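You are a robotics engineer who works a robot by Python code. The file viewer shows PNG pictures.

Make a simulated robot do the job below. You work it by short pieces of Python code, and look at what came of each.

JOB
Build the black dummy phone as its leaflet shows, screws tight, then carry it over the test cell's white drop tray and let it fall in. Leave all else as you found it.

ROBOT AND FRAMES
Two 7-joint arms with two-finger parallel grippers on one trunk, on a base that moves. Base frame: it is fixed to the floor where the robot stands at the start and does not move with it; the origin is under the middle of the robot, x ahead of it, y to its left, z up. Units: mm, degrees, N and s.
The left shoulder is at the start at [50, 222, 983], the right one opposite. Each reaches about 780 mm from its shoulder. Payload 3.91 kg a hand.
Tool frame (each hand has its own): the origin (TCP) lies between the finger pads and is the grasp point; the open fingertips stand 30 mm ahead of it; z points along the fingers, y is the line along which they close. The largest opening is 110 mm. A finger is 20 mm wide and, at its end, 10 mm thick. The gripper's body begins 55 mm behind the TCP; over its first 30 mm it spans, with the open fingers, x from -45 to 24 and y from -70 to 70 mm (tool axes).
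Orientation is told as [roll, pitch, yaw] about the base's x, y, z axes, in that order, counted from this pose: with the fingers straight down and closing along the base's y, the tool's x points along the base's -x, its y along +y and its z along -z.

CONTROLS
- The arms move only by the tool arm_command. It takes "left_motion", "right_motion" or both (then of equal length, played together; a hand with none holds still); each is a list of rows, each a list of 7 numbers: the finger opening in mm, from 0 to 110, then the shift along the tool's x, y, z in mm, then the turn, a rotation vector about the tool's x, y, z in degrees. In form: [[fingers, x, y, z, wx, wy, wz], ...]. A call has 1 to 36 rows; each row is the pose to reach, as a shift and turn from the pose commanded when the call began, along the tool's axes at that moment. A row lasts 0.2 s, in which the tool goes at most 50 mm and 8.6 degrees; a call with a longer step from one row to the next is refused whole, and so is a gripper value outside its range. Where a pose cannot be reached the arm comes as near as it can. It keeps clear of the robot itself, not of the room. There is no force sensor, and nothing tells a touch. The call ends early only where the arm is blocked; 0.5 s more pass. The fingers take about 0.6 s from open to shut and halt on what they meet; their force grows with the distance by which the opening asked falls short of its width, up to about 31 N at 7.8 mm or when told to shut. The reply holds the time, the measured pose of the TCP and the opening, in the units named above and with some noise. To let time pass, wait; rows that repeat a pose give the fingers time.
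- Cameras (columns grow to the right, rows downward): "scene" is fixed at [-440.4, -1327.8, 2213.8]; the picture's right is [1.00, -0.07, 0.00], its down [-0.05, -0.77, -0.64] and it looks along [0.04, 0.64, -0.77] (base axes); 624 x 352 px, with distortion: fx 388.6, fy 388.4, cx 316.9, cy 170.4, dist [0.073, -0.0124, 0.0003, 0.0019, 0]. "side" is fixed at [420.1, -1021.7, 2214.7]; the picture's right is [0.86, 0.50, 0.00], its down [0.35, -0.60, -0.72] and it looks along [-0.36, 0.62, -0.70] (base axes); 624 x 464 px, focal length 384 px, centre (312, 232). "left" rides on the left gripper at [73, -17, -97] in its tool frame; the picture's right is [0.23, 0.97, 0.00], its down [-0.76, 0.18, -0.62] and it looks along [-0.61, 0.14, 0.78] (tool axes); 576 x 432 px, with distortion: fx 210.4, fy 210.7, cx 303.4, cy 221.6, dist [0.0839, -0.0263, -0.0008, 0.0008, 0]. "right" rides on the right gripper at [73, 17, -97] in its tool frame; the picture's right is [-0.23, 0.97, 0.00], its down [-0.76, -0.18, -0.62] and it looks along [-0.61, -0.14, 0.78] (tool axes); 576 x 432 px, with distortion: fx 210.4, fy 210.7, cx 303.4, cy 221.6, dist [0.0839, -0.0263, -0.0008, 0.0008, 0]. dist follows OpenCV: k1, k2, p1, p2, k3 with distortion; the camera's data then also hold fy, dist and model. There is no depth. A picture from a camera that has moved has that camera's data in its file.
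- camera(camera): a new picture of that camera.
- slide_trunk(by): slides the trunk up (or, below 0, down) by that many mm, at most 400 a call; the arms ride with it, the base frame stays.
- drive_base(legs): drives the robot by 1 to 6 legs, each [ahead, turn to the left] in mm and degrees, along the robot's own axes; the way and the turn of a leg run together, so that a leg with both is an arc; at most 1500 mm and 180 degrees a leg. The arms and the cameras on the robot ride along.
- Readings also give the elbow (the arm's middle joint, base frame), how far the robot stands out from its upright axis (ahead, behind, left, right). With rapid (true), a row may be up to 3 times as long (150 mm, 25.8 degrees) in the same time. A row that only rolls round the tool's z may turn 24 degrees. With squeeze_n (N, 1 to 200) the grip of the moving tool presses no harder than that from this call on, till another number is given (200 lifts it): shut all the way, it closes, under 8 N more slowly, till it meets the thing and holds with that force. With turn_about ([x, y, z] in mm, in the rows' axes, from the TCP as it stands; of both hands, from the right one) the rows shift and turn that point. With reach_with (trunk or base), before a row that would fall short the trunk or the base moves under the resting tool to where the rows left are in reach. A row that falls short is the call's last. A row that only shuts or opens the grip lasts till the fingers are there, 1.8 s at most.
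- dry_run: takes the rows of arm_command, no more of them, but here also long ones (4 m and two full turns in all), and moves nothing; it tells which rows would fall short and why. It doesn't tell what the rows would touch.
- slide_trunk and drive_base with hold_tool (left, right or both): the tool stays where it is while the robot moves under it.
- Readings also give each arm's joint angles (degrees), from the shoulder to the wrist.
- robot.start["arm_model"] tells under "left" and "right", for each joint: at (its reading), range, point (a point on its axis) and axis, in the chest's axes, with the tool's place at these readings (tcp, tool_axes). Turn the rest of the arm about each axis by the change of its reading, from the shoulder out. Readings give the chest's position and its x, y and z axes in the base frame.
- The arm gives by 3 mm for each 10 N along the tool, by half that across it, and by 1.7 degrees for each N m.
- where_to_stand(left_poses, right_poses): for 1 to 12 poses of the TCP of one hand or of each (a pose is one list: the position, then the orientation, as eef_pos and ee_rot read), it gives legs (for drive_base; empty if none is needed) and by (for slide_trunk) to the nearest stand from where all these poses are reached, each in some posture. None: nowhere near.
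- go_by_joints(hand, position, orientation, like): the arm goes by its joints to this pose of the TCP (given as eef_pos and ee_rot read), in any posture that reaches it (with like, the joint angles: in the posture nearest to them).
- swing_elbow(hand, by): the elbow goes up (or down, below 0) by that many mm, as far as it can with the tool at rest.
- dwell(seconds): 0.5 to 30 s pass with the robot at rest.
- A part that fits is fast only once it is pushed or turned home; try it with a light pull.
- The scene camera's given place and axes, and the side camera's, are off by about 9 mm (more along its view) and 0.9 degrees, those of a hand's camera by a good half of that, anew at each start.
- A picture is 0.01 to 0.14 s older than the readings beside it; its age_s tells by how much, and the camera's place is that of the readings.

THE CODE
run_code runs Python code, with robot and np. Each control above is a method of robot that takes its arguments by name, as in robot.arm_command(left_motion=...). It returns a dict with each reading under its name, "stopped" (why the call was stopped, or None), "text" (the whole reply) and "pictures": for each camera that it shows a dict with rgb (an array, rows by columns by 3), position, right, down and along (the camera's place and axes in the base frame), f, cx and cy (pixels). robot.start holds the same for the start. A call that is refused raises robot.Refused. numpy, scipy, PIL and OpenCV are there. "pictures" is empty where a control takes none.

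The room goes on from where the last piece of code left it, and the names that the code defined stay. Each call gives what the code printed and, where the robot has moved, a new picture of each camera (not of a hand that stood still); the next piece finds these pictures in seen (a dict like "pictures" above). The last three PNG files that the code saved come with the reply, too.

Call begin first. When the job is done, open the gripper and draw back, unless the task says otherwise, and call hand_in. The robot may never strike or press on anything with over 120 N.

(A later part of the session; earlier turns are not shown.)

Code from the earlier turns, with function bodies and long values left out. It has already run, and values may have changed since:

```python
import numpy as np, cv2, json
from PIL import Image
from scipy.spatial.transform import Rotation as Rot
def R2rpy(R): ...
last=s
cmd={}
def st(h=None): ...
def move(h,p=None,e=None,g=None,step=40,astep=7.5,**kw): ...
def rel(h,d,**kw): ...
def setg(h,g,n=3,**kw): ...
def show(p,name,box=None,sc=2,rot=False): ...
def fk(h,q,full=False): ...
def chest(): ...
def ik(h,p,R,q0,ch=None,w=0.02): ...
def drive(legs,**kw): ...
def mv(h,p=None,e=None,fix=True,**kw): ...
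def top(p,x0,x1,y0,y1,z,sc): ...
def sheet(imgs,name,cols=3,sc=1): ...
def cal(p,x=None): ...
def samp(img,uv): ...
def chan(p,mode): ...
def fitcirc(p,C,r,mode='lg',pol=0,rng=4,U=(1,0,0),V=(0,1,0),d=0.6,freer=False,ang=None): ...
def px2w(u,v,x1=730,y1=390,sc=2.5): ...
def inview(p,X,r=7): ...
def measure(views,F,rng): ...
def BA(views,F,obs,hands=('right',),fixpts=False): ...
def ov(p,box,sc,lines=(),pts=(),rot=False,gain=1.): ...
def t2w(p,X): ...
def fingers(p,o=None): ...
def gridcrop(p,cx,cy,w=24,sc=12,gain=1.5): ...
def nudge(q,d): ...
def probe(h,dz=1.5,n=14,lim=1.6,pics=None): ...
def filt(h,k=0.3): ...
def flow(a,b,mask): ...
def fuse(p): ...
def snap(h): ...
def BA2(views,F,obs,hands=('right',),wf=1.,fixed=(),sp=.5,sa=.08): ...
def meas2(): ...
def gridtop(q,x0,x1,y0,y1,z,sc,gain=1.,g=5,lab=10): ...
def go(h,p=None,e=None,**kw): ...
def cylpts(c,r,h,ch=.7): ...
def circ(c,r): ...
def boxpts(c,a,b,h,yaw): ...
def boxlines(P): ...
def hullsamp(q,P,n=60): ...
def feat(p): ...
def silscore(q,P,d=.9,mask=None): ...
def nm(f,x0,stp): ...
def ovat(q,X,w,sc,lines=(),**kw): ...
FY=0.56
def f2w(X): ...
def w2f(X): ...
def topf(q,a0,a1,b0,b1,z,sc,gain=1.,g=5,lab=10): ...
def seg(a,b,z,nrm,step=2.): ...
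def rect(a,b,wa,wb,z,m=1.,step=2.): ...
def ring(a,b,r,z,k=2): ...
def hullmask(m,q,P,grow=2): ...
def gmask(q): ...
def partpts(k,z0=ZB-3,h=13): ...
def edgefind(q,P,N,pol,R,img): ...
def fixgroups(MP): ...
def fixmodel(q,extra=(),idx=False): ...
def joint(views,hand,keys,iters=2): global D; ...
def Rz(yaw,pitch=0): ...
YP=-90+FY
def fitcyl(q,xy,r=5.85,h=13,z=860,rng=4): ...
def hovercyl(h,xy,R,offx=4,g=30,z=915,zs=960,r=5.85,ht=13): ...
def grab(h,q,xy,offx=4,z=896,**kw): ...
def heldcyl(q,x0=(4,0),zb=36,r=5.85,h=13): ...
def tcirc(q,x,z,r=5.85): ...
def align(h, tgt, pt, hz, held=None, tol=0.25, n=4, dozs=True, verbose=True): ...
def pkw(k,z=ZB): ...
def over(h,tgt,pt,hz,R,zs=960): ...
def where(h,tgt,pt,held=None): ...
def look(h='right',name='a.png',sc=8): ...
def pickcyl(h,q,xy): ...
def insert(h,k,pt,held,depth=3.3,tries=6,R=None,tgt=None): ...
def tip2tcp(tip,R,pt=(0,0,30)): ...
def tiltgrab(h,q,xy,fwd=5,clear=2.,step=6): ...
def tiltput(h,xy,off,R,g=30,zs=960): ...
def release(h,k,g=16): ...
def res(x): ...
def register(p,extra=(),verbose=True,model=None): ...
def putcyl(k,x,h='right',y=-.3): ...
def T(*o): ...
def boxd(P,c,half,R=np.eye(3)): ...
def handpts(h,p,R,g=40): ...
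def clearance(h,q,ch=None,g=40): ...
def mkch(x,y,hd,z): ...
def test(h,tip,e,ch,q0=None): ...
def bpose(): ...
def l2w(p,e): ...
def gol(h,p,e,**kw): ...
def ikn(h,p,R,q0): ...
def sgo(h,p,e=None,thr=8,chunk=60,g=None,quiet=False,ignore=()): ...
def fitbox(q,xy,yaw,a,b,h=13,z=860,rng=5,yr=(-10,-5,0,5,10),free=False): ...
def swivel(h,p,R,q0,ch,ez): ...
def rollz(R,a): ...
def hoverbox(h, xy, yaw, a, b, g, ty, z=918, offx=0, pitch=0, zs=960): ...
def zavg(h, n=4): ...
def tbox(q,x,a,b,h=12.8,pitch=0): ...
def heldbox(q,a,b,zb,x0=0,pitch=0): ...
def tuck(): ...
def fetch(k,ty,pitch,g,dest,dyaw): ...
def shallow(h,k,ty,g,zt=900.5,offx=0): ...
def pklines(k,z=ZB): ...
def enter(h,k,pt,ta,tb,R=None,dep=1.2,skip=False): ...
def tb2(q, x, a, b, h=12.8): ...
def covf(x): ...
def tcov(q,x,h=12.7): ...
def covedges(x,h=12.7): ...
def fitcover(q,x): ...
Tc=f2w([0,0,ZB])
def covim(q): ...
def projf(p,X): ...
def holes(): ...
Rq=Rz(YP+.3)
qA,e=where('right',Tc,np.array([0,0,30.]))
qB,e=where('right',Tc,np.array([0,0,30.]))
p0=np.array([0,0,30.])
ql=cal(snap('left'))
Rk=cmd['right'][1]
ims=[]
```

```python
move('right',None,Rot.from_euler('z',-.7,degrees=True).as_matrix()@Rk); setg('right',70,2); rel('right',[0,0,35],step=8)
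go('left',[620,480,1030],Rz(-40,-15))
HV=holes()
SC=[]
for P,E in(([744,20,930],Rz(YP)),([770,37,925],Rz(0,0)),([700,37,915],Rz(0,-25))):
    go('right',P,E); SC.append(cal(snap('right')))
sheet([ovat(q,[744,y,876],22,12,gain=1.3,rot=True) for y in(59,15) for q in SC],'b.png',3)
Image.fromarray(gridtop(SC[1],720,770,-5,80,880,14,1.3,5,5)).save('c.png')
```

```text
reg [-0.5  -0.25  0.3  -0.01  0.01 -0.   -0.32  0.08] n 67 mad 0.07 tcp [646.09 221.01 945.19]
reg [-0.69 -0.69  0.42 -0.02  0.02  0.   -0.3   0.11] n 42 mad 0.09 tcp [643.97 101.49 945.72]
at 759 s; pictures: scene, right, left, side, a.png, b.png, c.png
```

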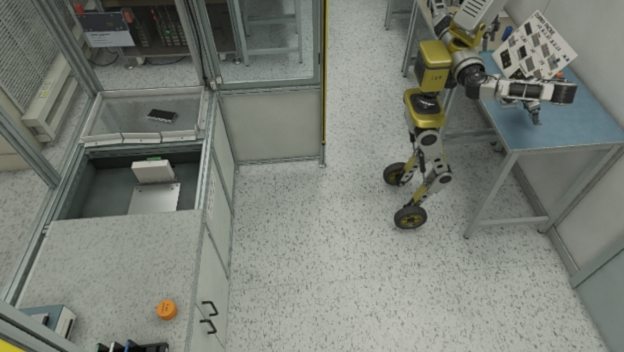

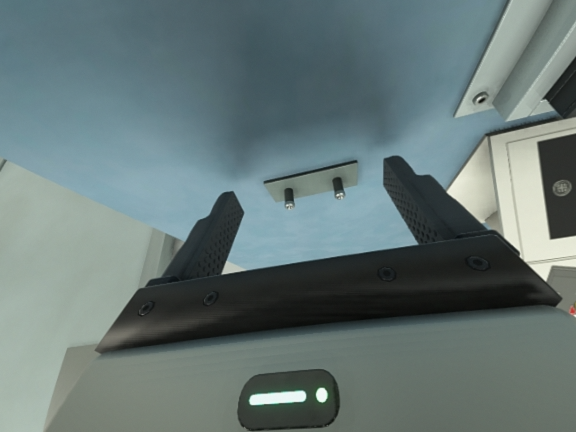

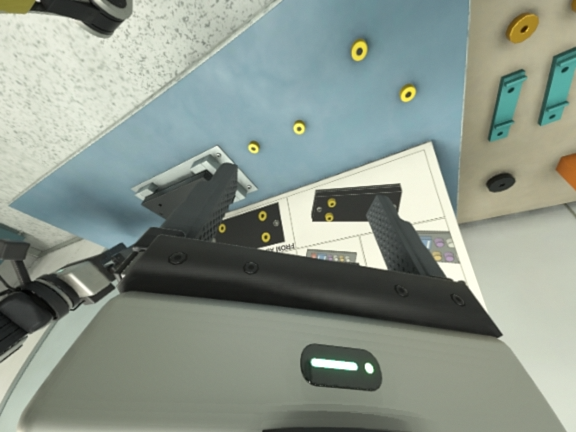

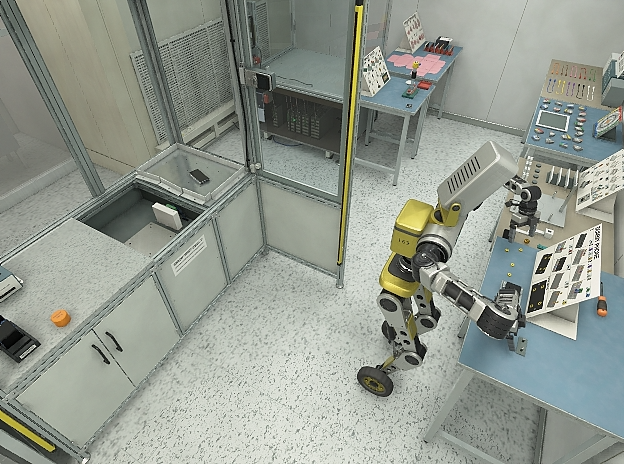

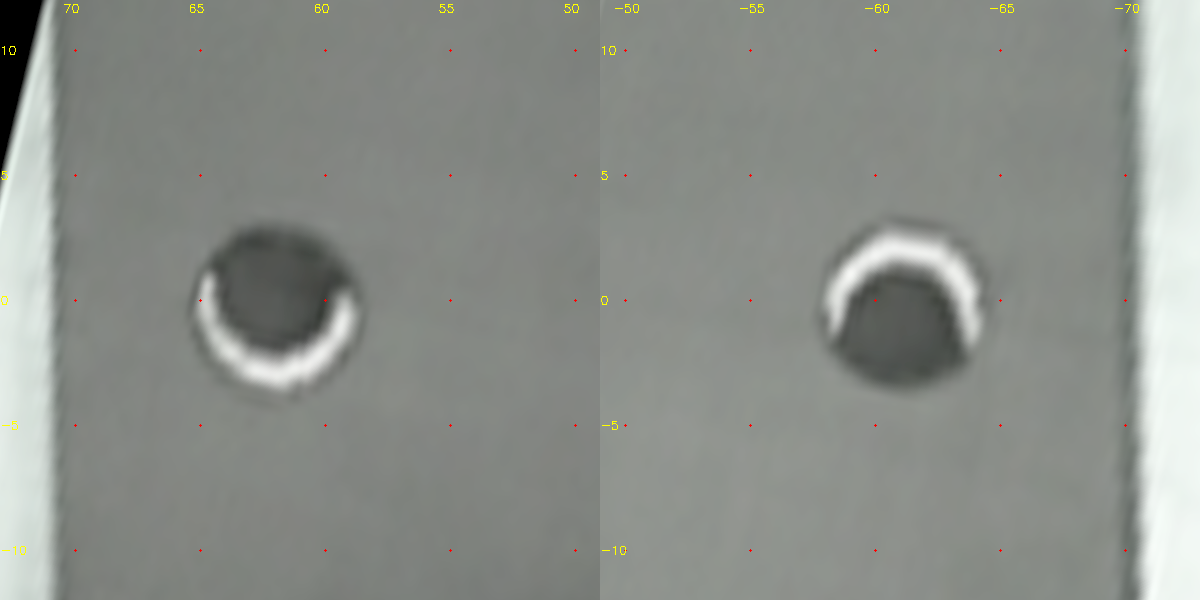

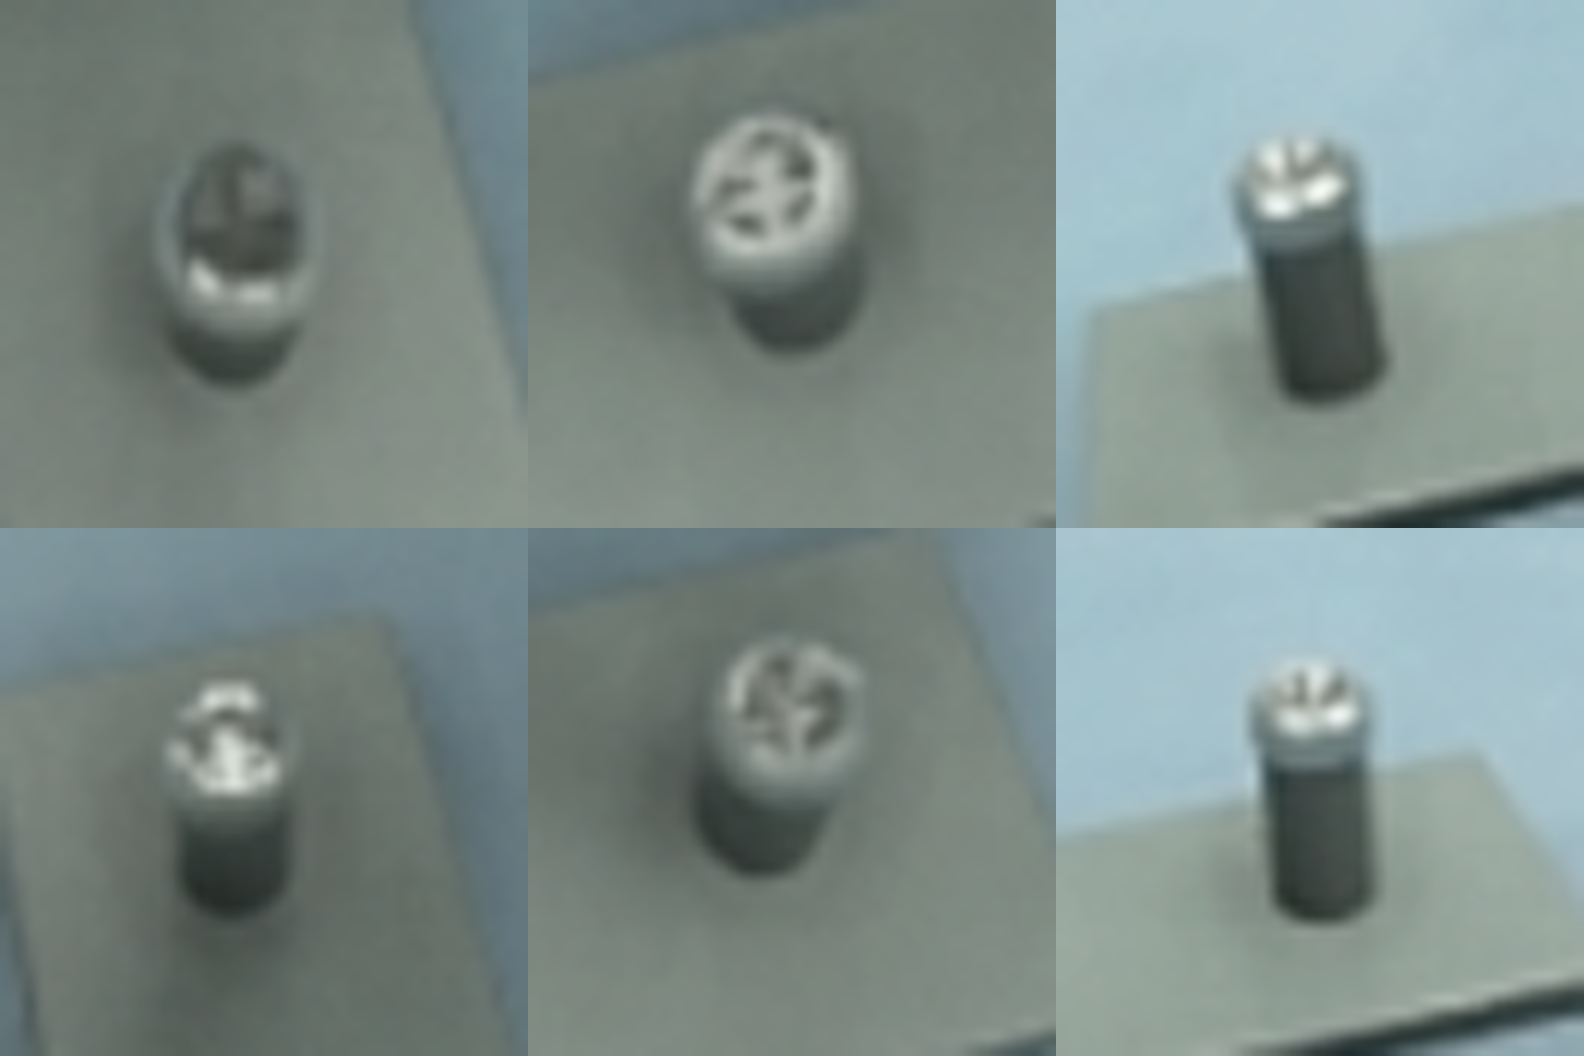

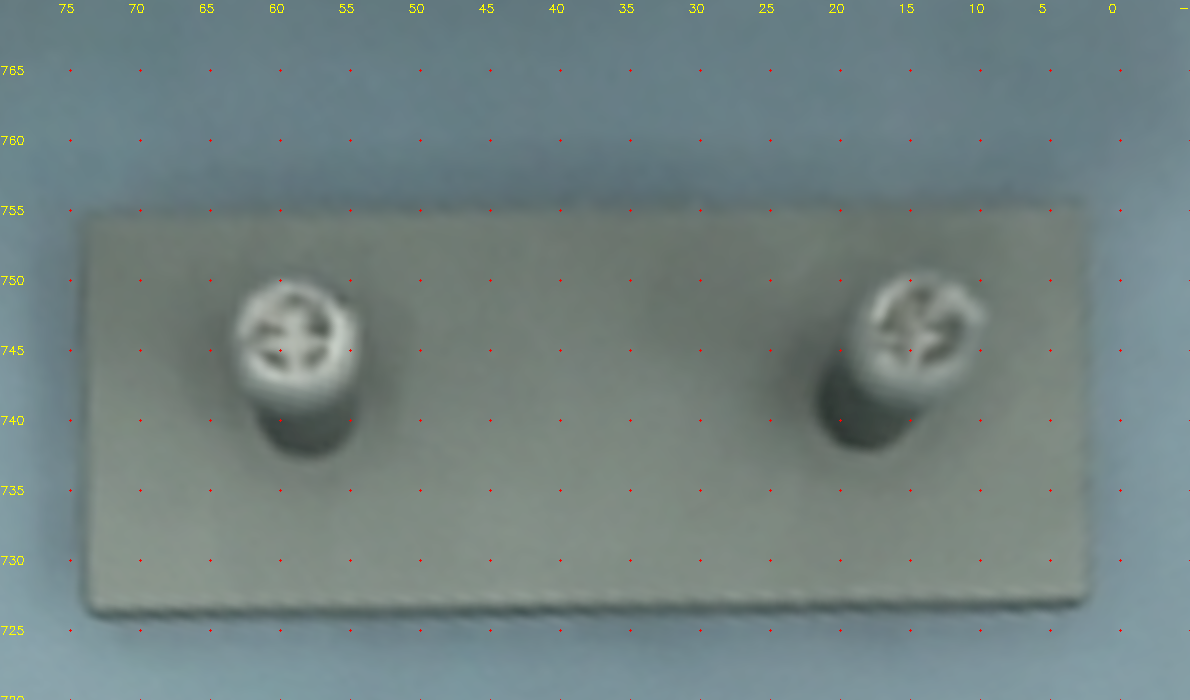

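```python
import inspect, time
st('right'); st('left')
p=snap('right'); show(p,'a.png',sc=2,rot=True); SV=[p]
```

```text
right pos [699.2  36.  916.4] rot [  0.2 -25.3  -0.3] open 100.4 cmd [699.76  36.7  915.42] J [ 106.2   33.9 -127.3  122.  -122.6   60.2  -80. ] elb [ 575.2 -210.2 1237.2]
left pos [ 618.2  479.5 1031.1] rot [ -0.1 -15.  -39.9] open 99.7 cmd [ 619.46  479.94 1030.36] J [ 52.8  87.6 -43.7 129.3  94.2 -83.    1.5] elb [ 353.4  683.6 1172.1]
at 759 s; pictures: a.png
```

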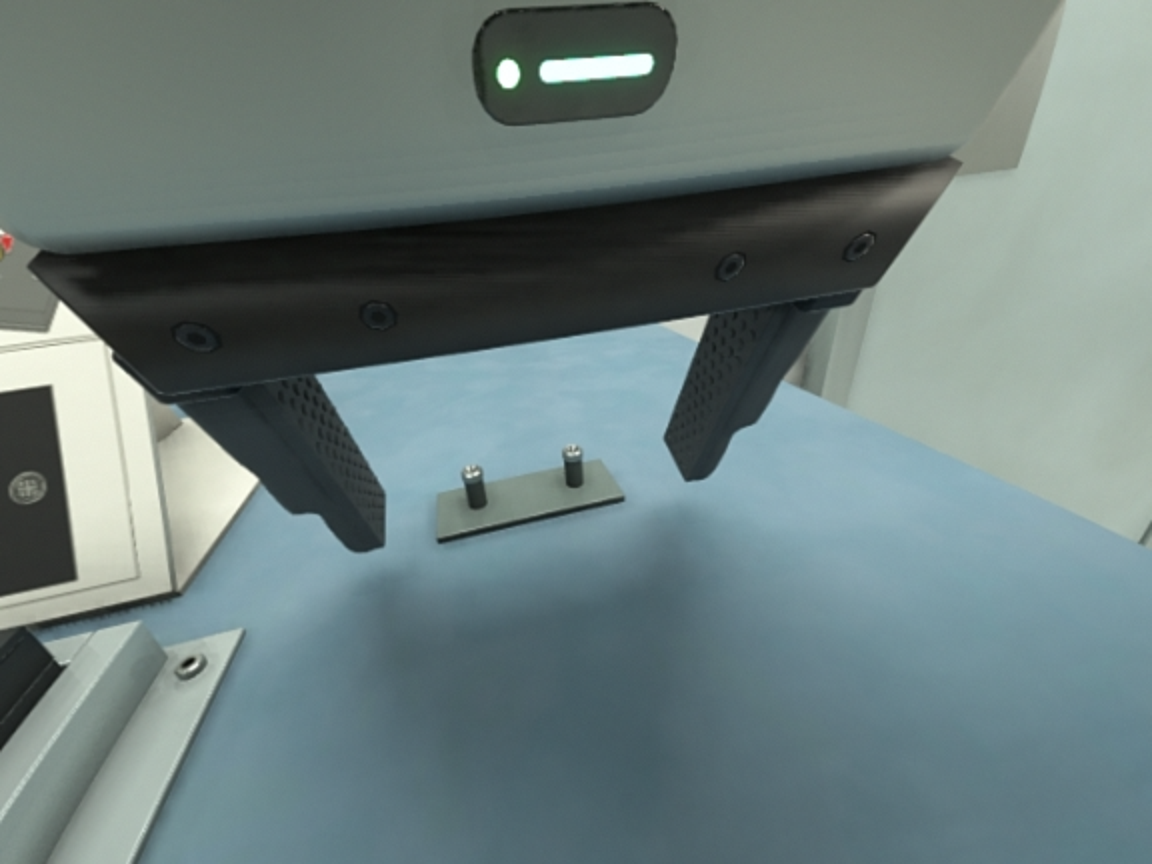

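```python
go('right',[730,37,925],Rz(0,-25),step=15); SV.append(snap('right'))
go('right',[770,37,925],Rz(0,-12),step=15); SV.append(snap('right'))
go('right',[800,37,925],Rz(0,0),step=15); SV.append(snap('right'))
go('right',[746,37,930],Rz(0,0),step=15); SV.append(snap('right'))
S0=[np.array([745.5,59,881.]),np.array([746,14.5,881.])]
ims=[]
for s in S0:
    for p in SV:
        q=cal(p); ims.append(ovat(q,s-[0,0,6],22,7,[circ(s,4.35)],rot=True,gain=1.3))
sheet(ims,'a.png',5)
```

```text
at 763 s; pictures: scene, right, side, a.png
```

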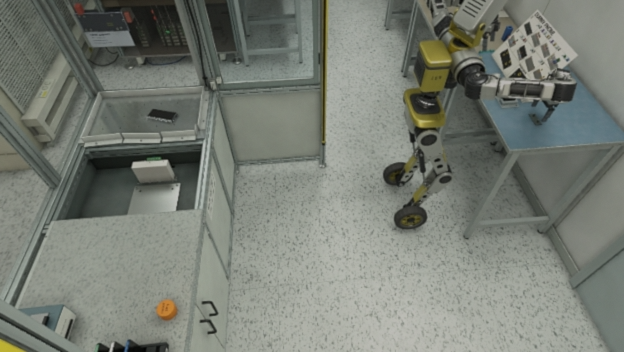

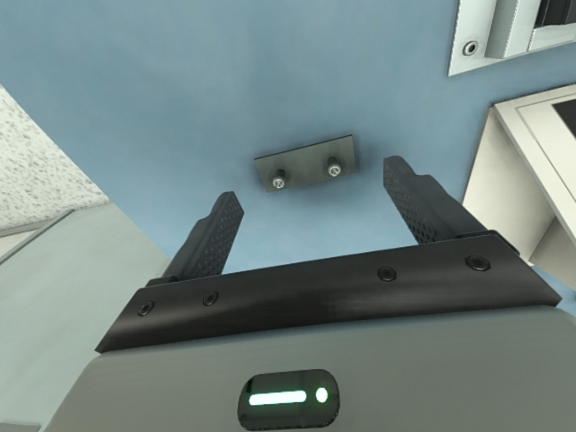

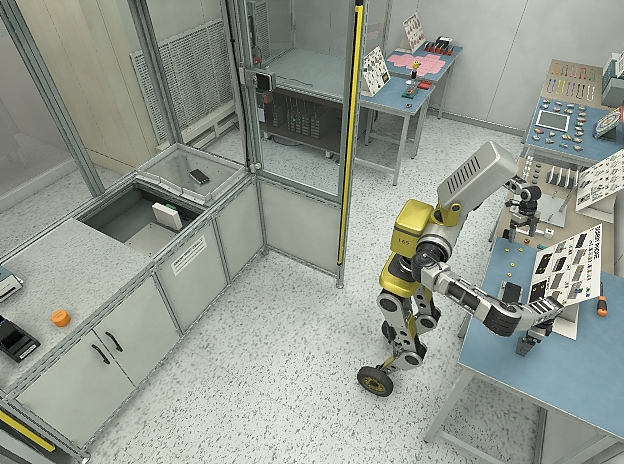

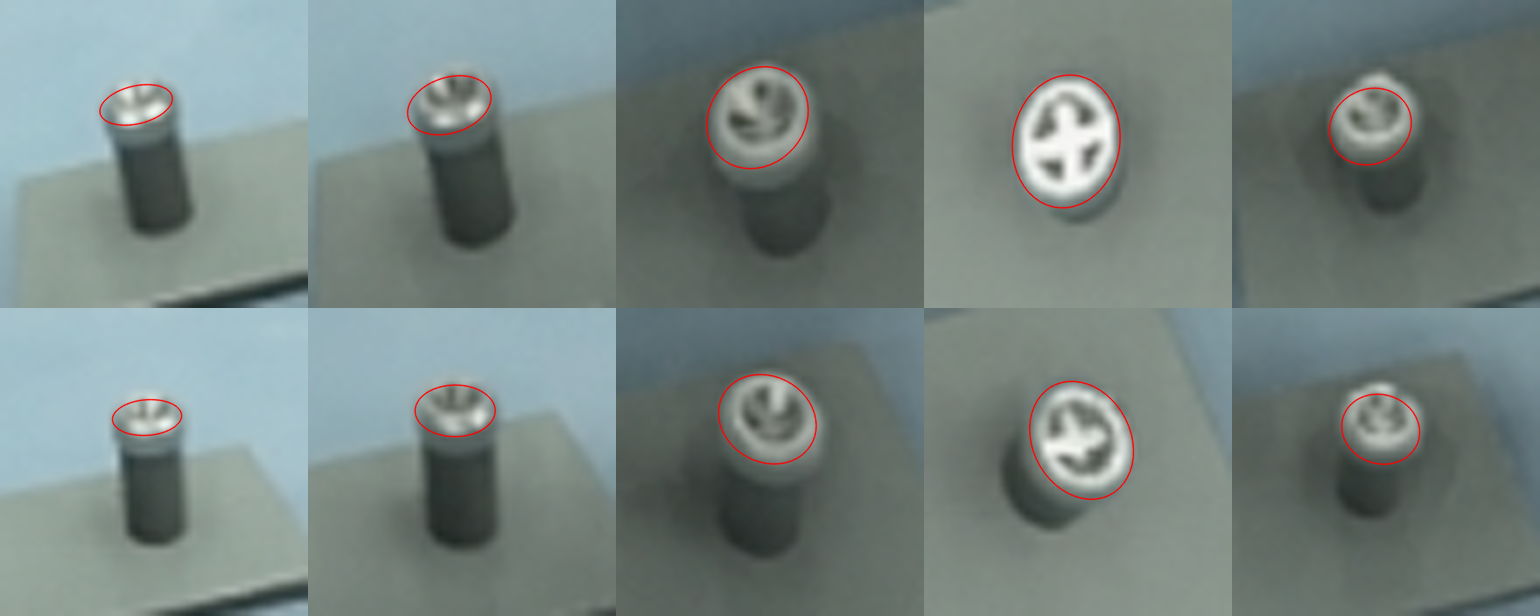

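```python
print([ (j['range']) for j in robot.start['arm_model']['right']['joints']] if 'joints' in robot.start['arm_model']['right'] else robot.start['arm_model']['right'])
go('right',[745.7,59,930],Rz(0,0),g=24)
go('right',[745.7,59,914],Rz(0,0),step=8)
p=snap('right'); q=cal(p); print(q['tcp'][0],R2rpy(q['tcp'][1]))
def headfit(q,s,rng=2.5):
    f=lambda x:-silscore(q,cylpts([x[0],x[1],s[2]-4],4.3,4,.8),mask=gmask(q))
    gs=np.arange(-rng,rng+.01,.5); b=min((f([s[0]+a,s[1]+c]),s[0]+a,s[1]+c) for a in gs for c in gs)
    return nm(f,b[1:],.3)
x,f=headfit(q,S0[0]); print(x,f)
c,sc_,r=fitcirc(q,S0[0],2.9,'g',-1,2.5); print(c,sc_,r)
sheet([ovat(q,S0[0],24,14,rot=True,gain=1.3),ovat(q,S0[0],24,14,[circ([*x,881],3.8),circ([*x,877.5],4.3),(tcirc(q,[0,0],33,4.3),(0,255,0))],rot=True,gain=1.3)],'a.png',2)
```

```text
{'at': [113.37, 8.16, -71.94, 75.59, -70.9, 115.16, -104.53], 'range': [[-66.0, 170.0], [-23.0, 147.0], [-147.0, 147.0], [2.0, 144.0], [-164.0, 164.0], [-115.0, 115.0], [-172.0, 172.0]], 'point': [[50.0, -157.8, 0.0], [50.0, -222.2, 0.0], [131.1, -234.9, 35.1], [320.4, -245.7, 123.6], [359.0, -172.4, 168.7], [403.4, -0.8, 252.0], [403.4, -0.8, 197.0]], 'axis': [[0.0, -1.0, 0.0], [0.3967, 0.0, -0.918], [0.9087, -0.142, 0.3927], [-0.4175, -0.3069, 0.8553], [0.2271, 0.8761, 0.4253], [-0.968, 0.2509, 0.0001], [0.0, 0.0001, -1.0]], 'slides': [False, False, False, False, False, False, False], 'tcp': [403.4, -0.8, 62.0], 'tool_axes': [[-1.0, 0.0, 0.0], [0.0, 1.0, 0.0001], [0.0, 0.0001, -1.0]]}
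[745.75  59.51 912.93] [-0.09  0.17  0.24]
[746.86  58.6 ] -4.645596596850072
[746.25  58.72 881.  ] 4.058696057167596 2.9
at 765 s; pictures: scene, right, side, a.png
```

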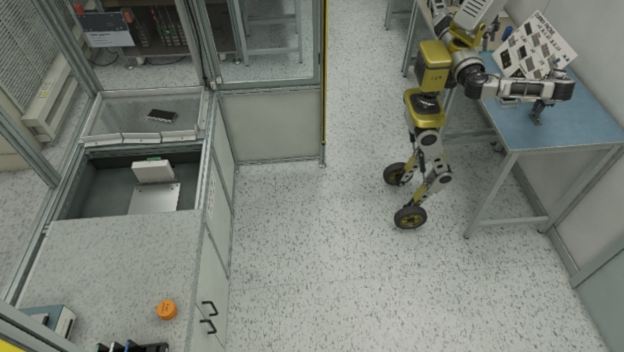

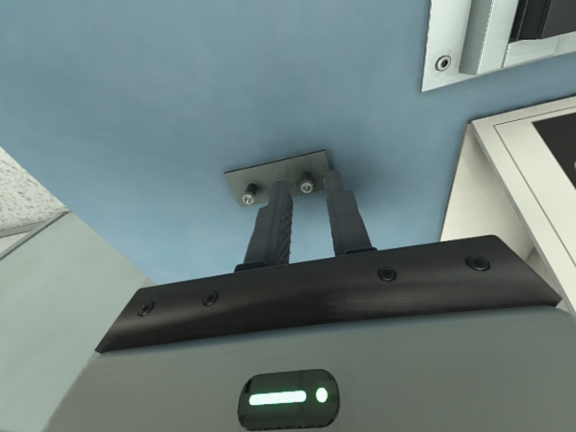

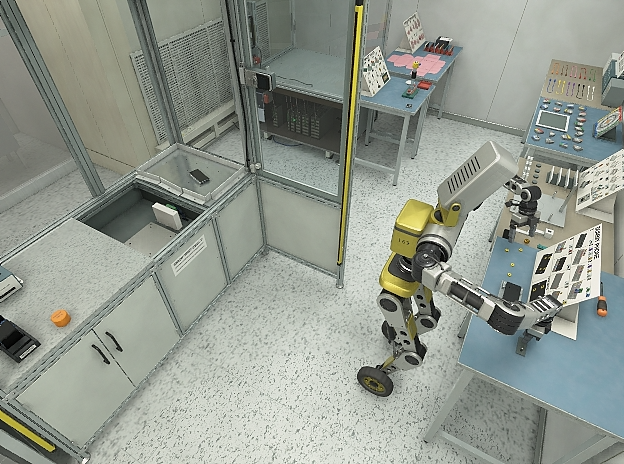

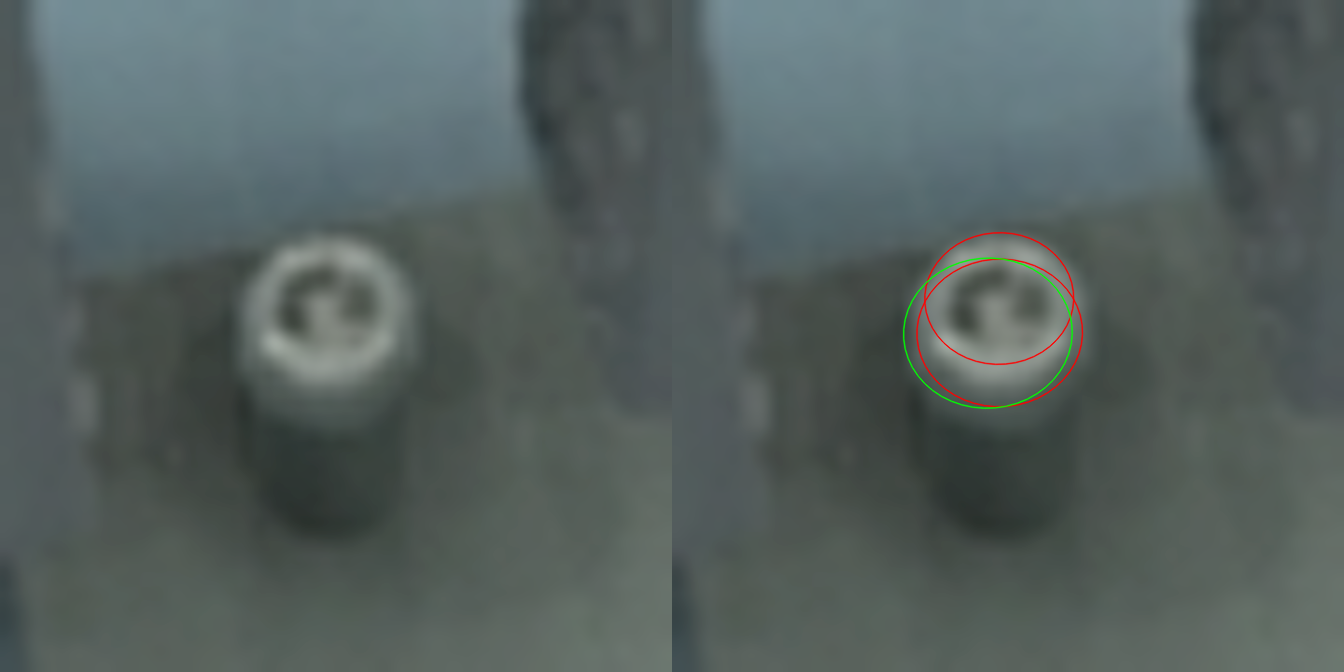

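```python
rel('right',[0.4,-0.6,-3],step=3); rel('right',[0,0,906.8-cmd['right'][0][2]],step=3)
p=snap('right'); q=cal(p); print(q['tcp'][0]); c,sc_,r=fitcirc(q,S0[0],2.9,'g',-1,2.5); print(c,sc_, q['tcp'][1].T@(c-q['tcp'][0]))
i1=ovat(q,S0[0],24,14,[(tcirc(q,[0,0],26,4.3),(0,255,0))],rot=True,gain=1.3)
setg('right',0,3,squeeze_n=15); st('right')
p=snap('right'); q=cal(p)
sheet([i1,ovat(q,S0[0],24,14,[(tcirc(q,[0,0],26,4.3),(0,255,0))],rot=True,gain=1.3)],'a.png',2)
```

```text
[746.61  57.36 906.8 ]
[745.95  58.71 881.  ] 3.686705109611994 [ 0.56  1.4  25.8 ]
right pos [747.1  58.5 906.9] rot [0.2 0.1 0.2] open 8.3 cmd [745.98  58.67 906.8 ] J [  99.5   24.6 -118.8   89.8  -80.1   65.4 -119.4] elb [ 603.6 -161.7 1215. ]
at 768 s; pictures: scene, right, side, a.png
```

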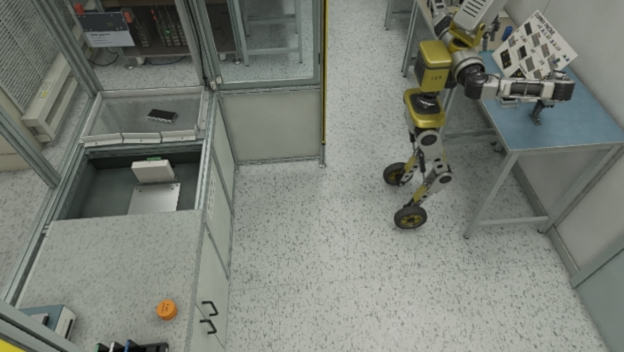

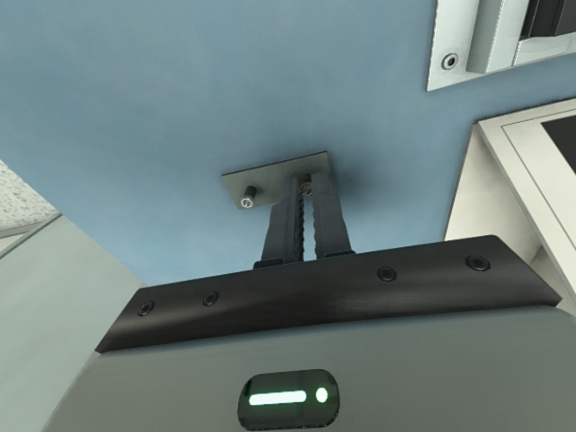

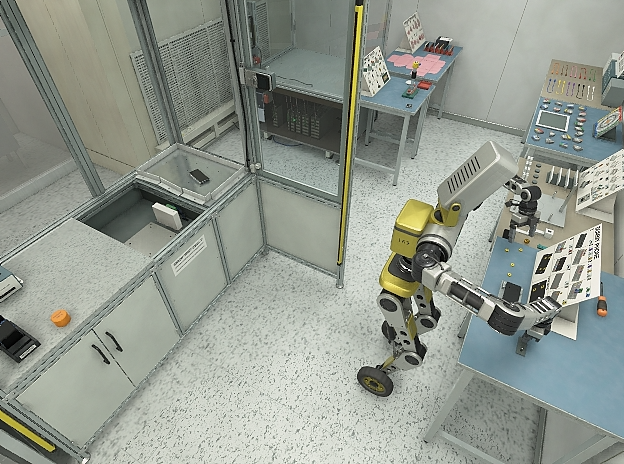

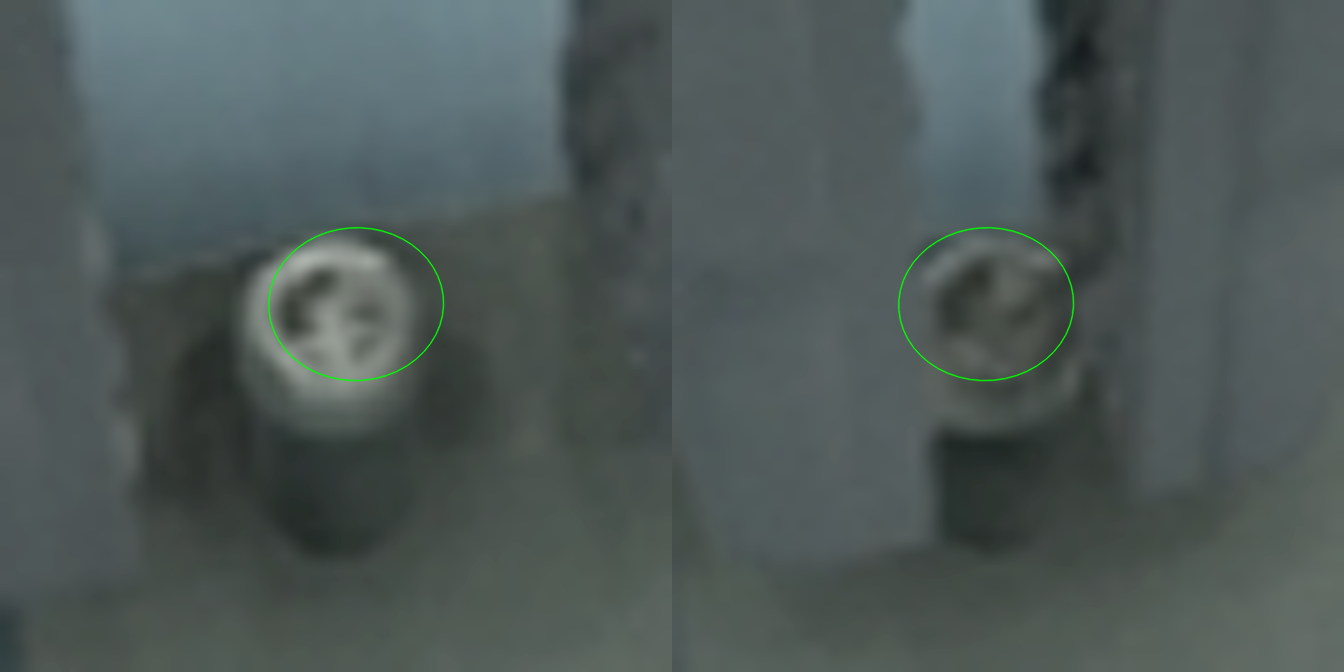

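```python
rel('right',[0,0.6,6],step=2); p1=snap('right')
rel('right',[0,0,24],step=4); st('right')
p=snap('right'); q=cal(p); q1=cal(p1)
sheet([ovat(q1,t2w(q1,[0,0,32])[0],30,11,[(tcirc(q1,[0,0],26,4.3),(0,255,0))],rot=True,gain=1.3),ovat(q,t2w(q,[0,0,32])[0],30,11,[(tcirc(q,[0,0],26,4.3),(0,255,0))],rot=True,gain=1.3)],'a.png',2)
```

```text
right pos [746.5  59.6 937.6] rot [0.2 0.1 0.2] open 8.3 cmd [745.98  59.27 936.8 ] J [ 102.6   25.6 -117.    91.2  -78.1   68.6 -119.6] elb [ 593.7 -169.9 1228.2]
at 770 s; pictures: scene, right, side, a.png
```

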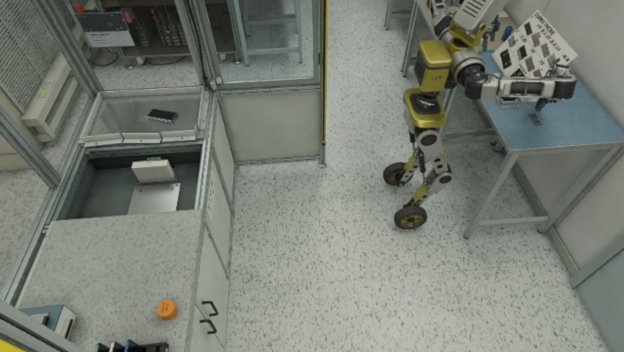

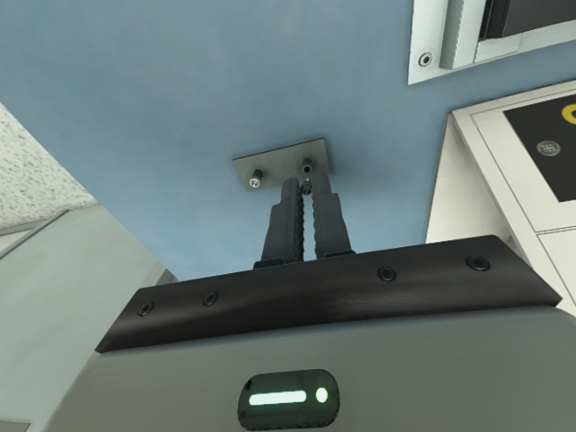

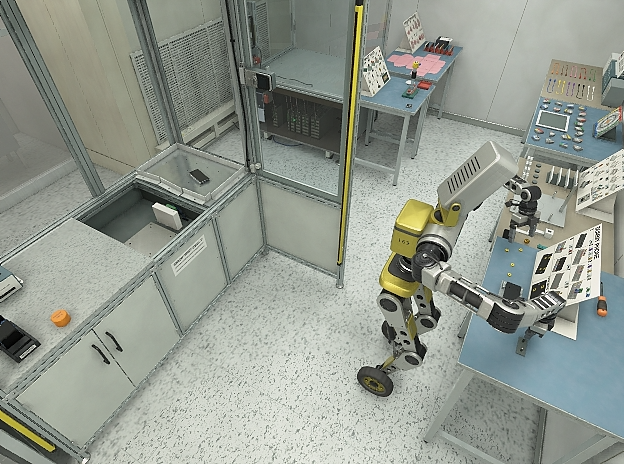

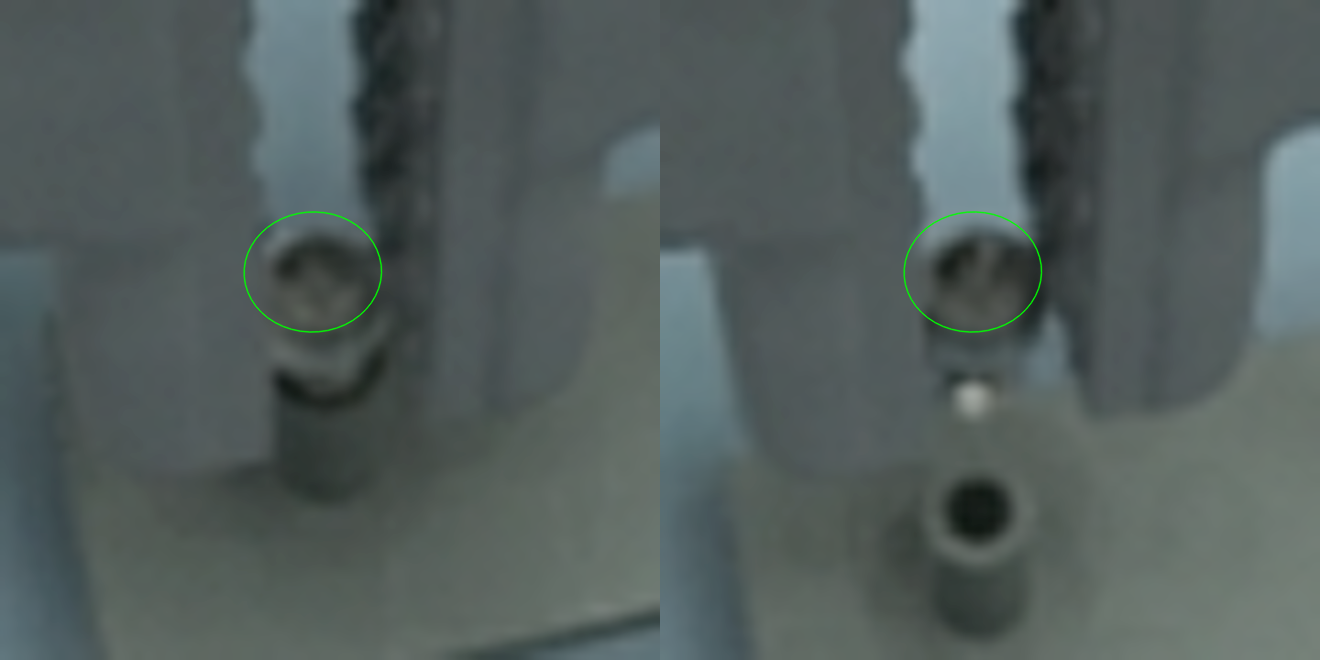

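```python
go('right',[745,59,1000],step=20); go('right',[650,200,1020],step=25)
for e in [Rz(-90,-65),Rz(-80,-60)]:
    qj,er=ikn('left',np.array([650,330,1000.]),e,np.array(last['left_joint angles'])); print(qj,er,clearance('left',qj,g=100))
```

```text
[ 22.5   59.8  -25.89 112.82 120.61 -65.74 -64.93] 0.04717328929242426 ([(73, 'hand', 'panel'), (87, 'hand', 'table'), (112, 'hand', 'gus1')], array([ 401.12,  642.18, 1038.24]))
[ 24.84  68.63 -32.15 120.77 115.47 -51.89 -54.36] 0.053839258193353334 ([(75, 'hand', 'panel'), (98, 'hand', 'table'), (126, 'hand', 'gus1')], array([ 389.35,  662.6 , 1076.35]))
at 773 s; pictures: scene, right, side
```

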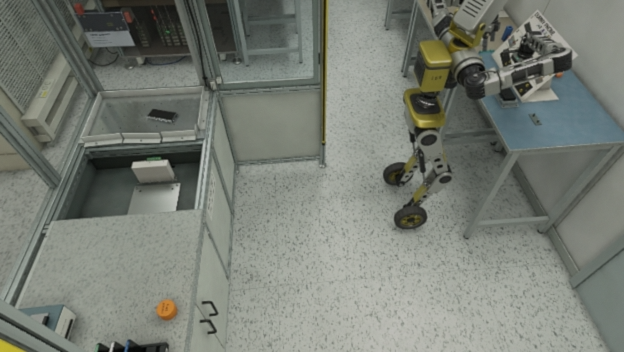

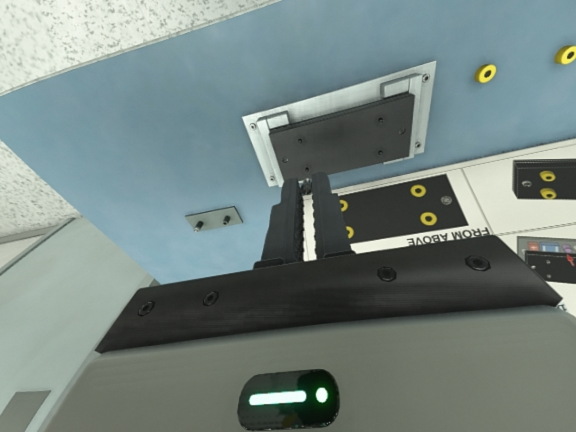

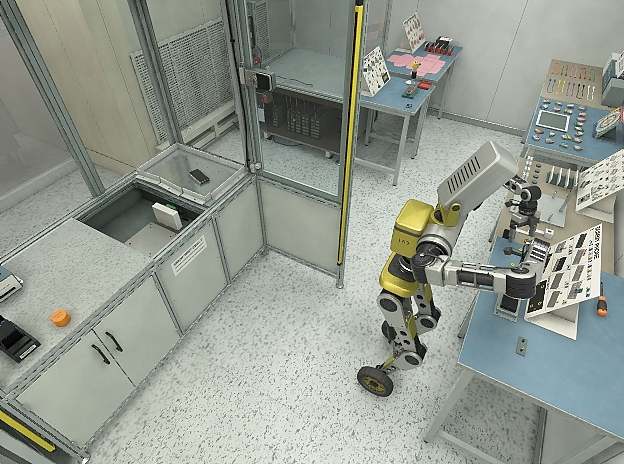

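```python
go('right',[650,200,1050],step=25)
sgo('left',[640,400,1010],Rz(-90,-60),quiet=True)
sgo('left',[640,225,995],Rz(-90,-65))
pl=snap('left'); ql=cal(pl); pr=snap('right'); qr=cal(pr)
L=[(t2w(qr,[[0,0,26],[0,0,48]]),(0,255,0))]+[(t2w(qr,[[-4,0,z],[4,0,z]]),(255,0,0)) for z in(30,35,40,45)]
sheet([ovat(ql,t2w(qr,[0,0,34])[0],26,12,rot=True,gain=1.3),ovat(ql,t2w(qr,[0,0,34])[0],26,12,L,rot=True,gain=1.3)],'a.png',2)
```

```text
[639.73 225.09 994.7 ] [ 50.5  57.1 -64.2 119.2 115.9 -42.6 -54.5] [(80, 'hand', 'panel'), (81, 'hand', 'table'), (109, 'hand', 'gus2')] [ 465.78  630.09 1069.75]
at 782 s; pictures: scene, right, left, side, a.png
```

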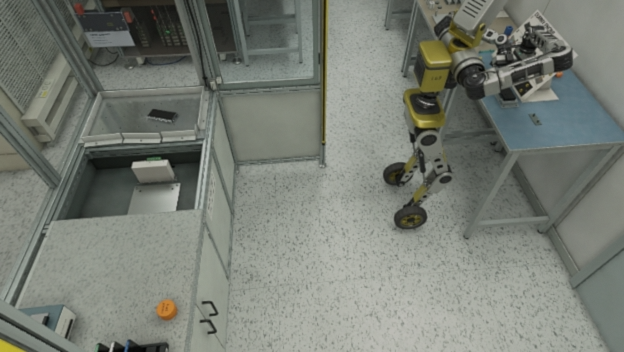

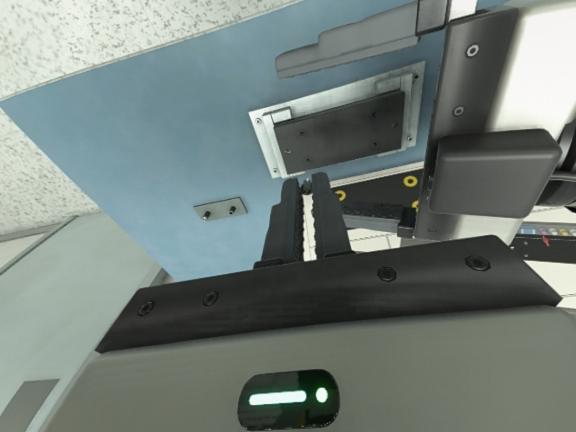

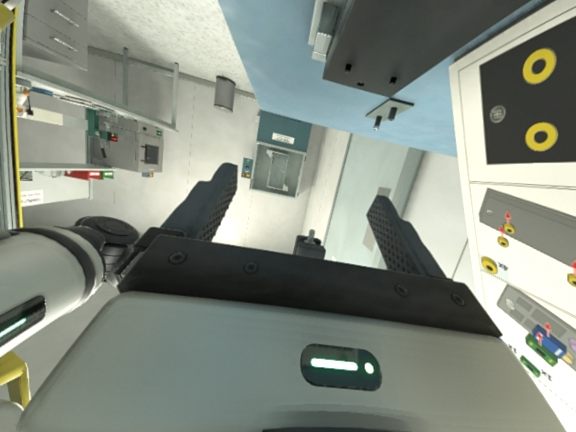

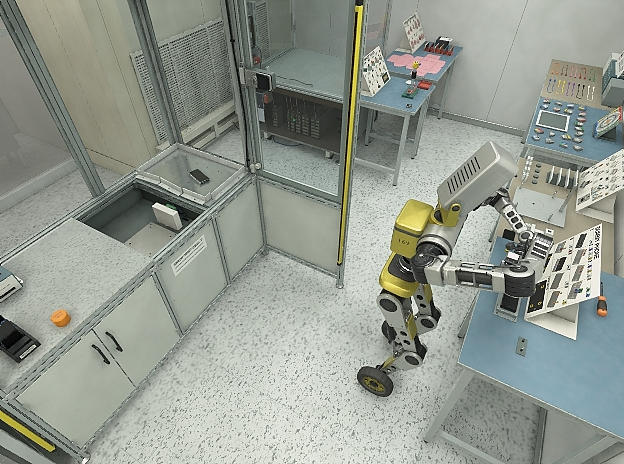

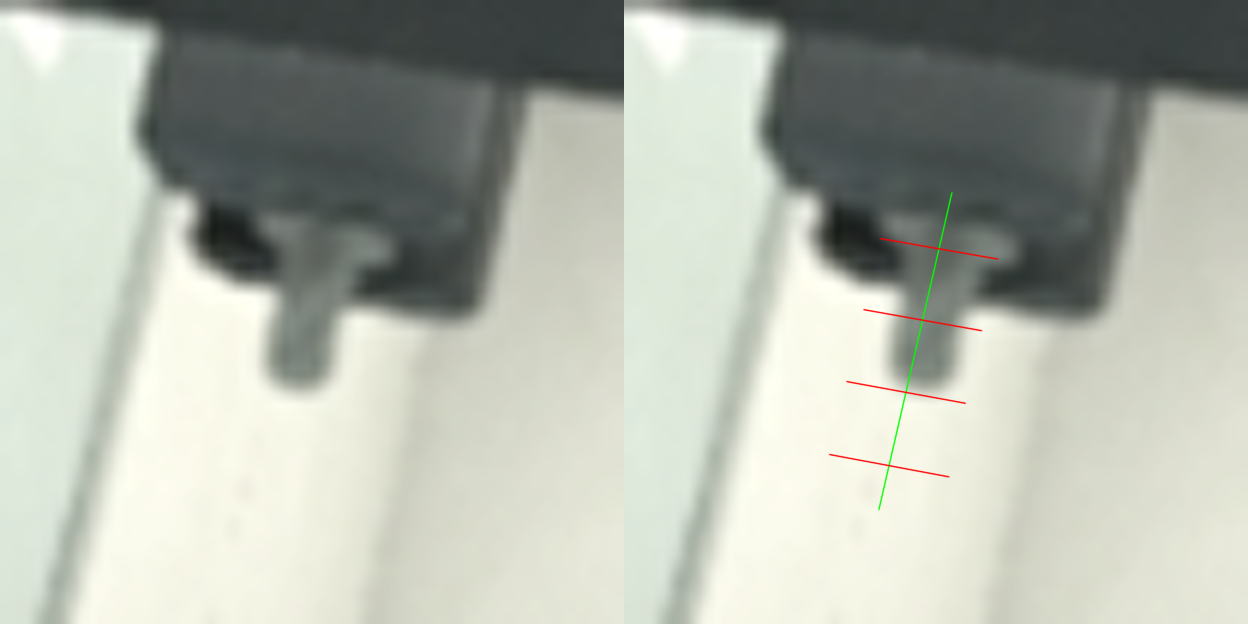

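```python
sgo('left',[630,400,1010],Rz(-90,-60),quiet=True); sgo('left',[620,500,1030],Rz(-60,-30))
SPT=np.array([0.6,-0.25,39.3])
HV=[]
for b in(-61,61):
    go('right',f2w([73,b+17*0-17,955]),Rz(FY)) if False else None
    go('right',f2w([-17,b-73,955]),Rz(YP)); HV.append(register(snap('right')))
sheet([topf(q,-12,12,b-12,b+12,z,25,1.6,g=5,lab=5) for z in(896,) for q,b in zip(HV,(-61,61))],'a.png',2)
```

```text
[ 620.3   500.21 1030.12] [ 47.4 100.8 -48.5 123.  114.7 -61.7 -41. ] [(124, 'hand', 'panel'), (138, 'hand', 'gus1'), (164, 'hand', 'table')] [ 302.77  683.37 1214.78]
reg [ 0.38 -0.54 -0.   -0.02 -0.01 -0.01 -0.37  0.1 ] n 42 mad 0.07 tcp [647.43  99.82 955.96]
reg [ 0.44 -0.15  0.18 -0.   -0.01 -0.01 -0.37  0.08] n 63 mad 0.09 tcp [647.59 223.49 953.12]
at 793 s; pictures: scene, right, left, side, a.png
```

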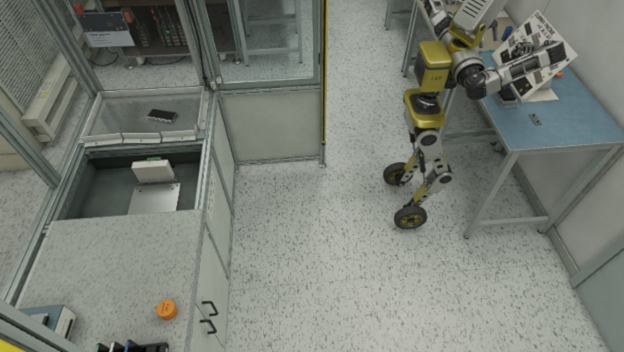

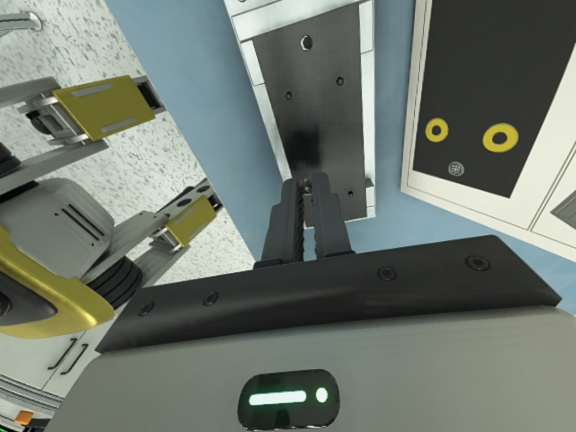

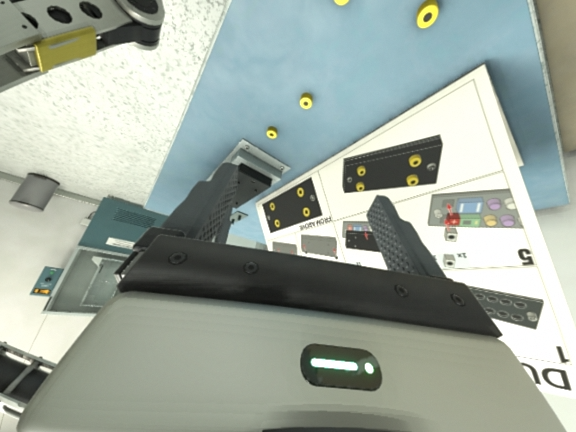

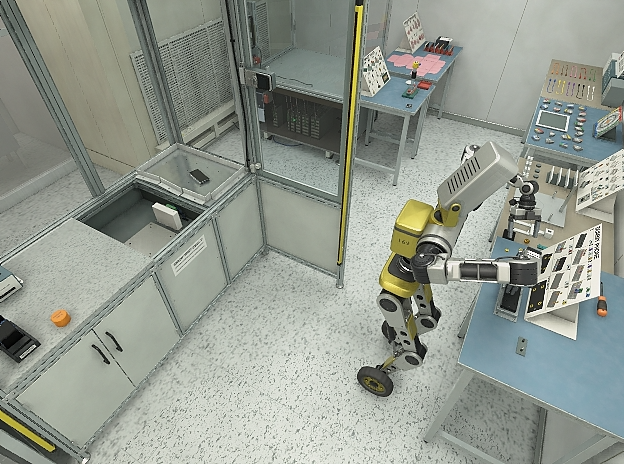

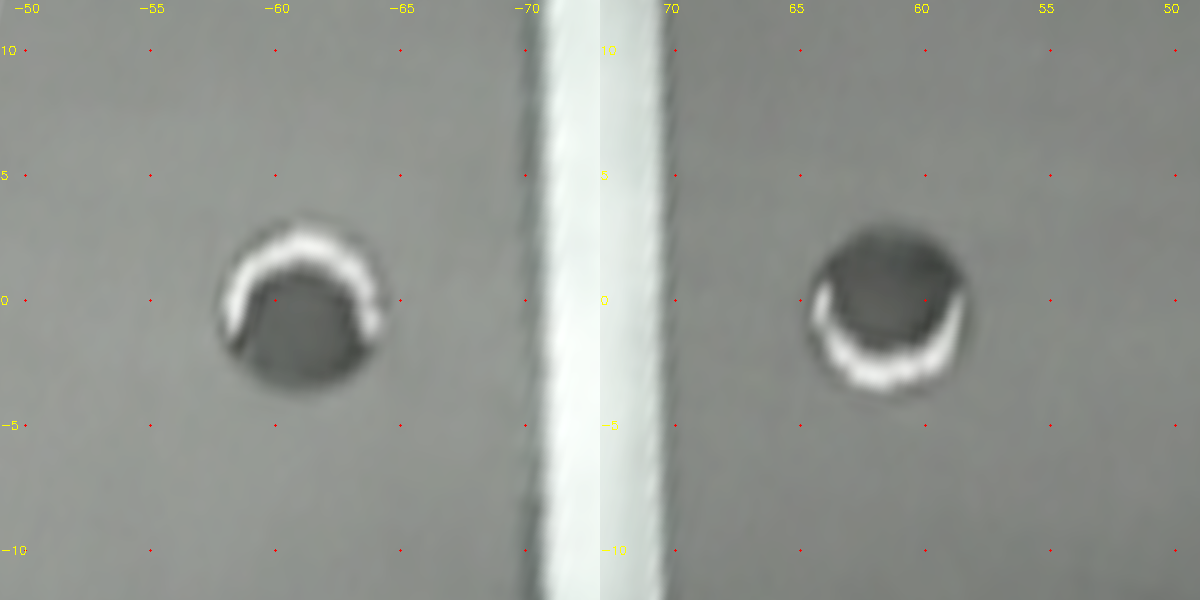

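```python
HB={-1:f2w([-1.0,-61.1,896]),1:f2w([0.35,61.7,896])}
over('right',HB[-1],SPT,2.0,Rz(YP),zs=950)
q,e=align('right',HB[-1],SPT,1.0,tol=.2,n=5)
def sview(q,s):
    return [ovat(q,HB[s]+[0,0,4],22,14,rot=True,gain=1.8),ovat(q,HB[s]+[0,0,4],22,14,[circ(HB[s],3.3),(circ(HB[s]-[0,0,2.3],2.4),(255,255,0)),(tcirc(q,SPT,SPT[2],2.1),(0,255,0)),(tcirc(q,SPT,25.3,4.2),(0,255,0))],rot=True,gain=1.8)]
sheet(sview(q,-1),'a.png',2); st('right')
```

```text
err [1.35 1.44 0.14] tcp-cmd [-1.15 -0.81 -0.59] rot [  0.04  -0.35 -89.46]
  err [ 0.06  0.45 -1.26] tcp-cmd [-1.04 -1.09  0.69] rot [  0.08  -0.28 -89.47]
  err [-0.9  -0.76  0.6 ] tcp-cmd [-0.13 -0.25 -0.1 ] rot [  0.08  -0.31 -89.56]
  err [ 0.24 -0.54 -0.62] tcp-cmd [-0.48  0.22  0.61] rot [  0.05  -0.37 -89.49]
  err [-0.78 -0.41 -0.55] tcp-cmd [0.33 0.49 1.07] rot [  0.05  -0.29 -89.49]
right pos [664.3 176.1 936.6] rot [  0.1  -0.3 -89.5] open 8.3 cmd [663.86 174.21 935.78] J [ 112.5    4.4 -124.6   98.3  -68.7   56.9  -10. ] elb [ 604.5  -62.8 1278.3]
at 797 s; pictures: scene, right, side, a.png
```

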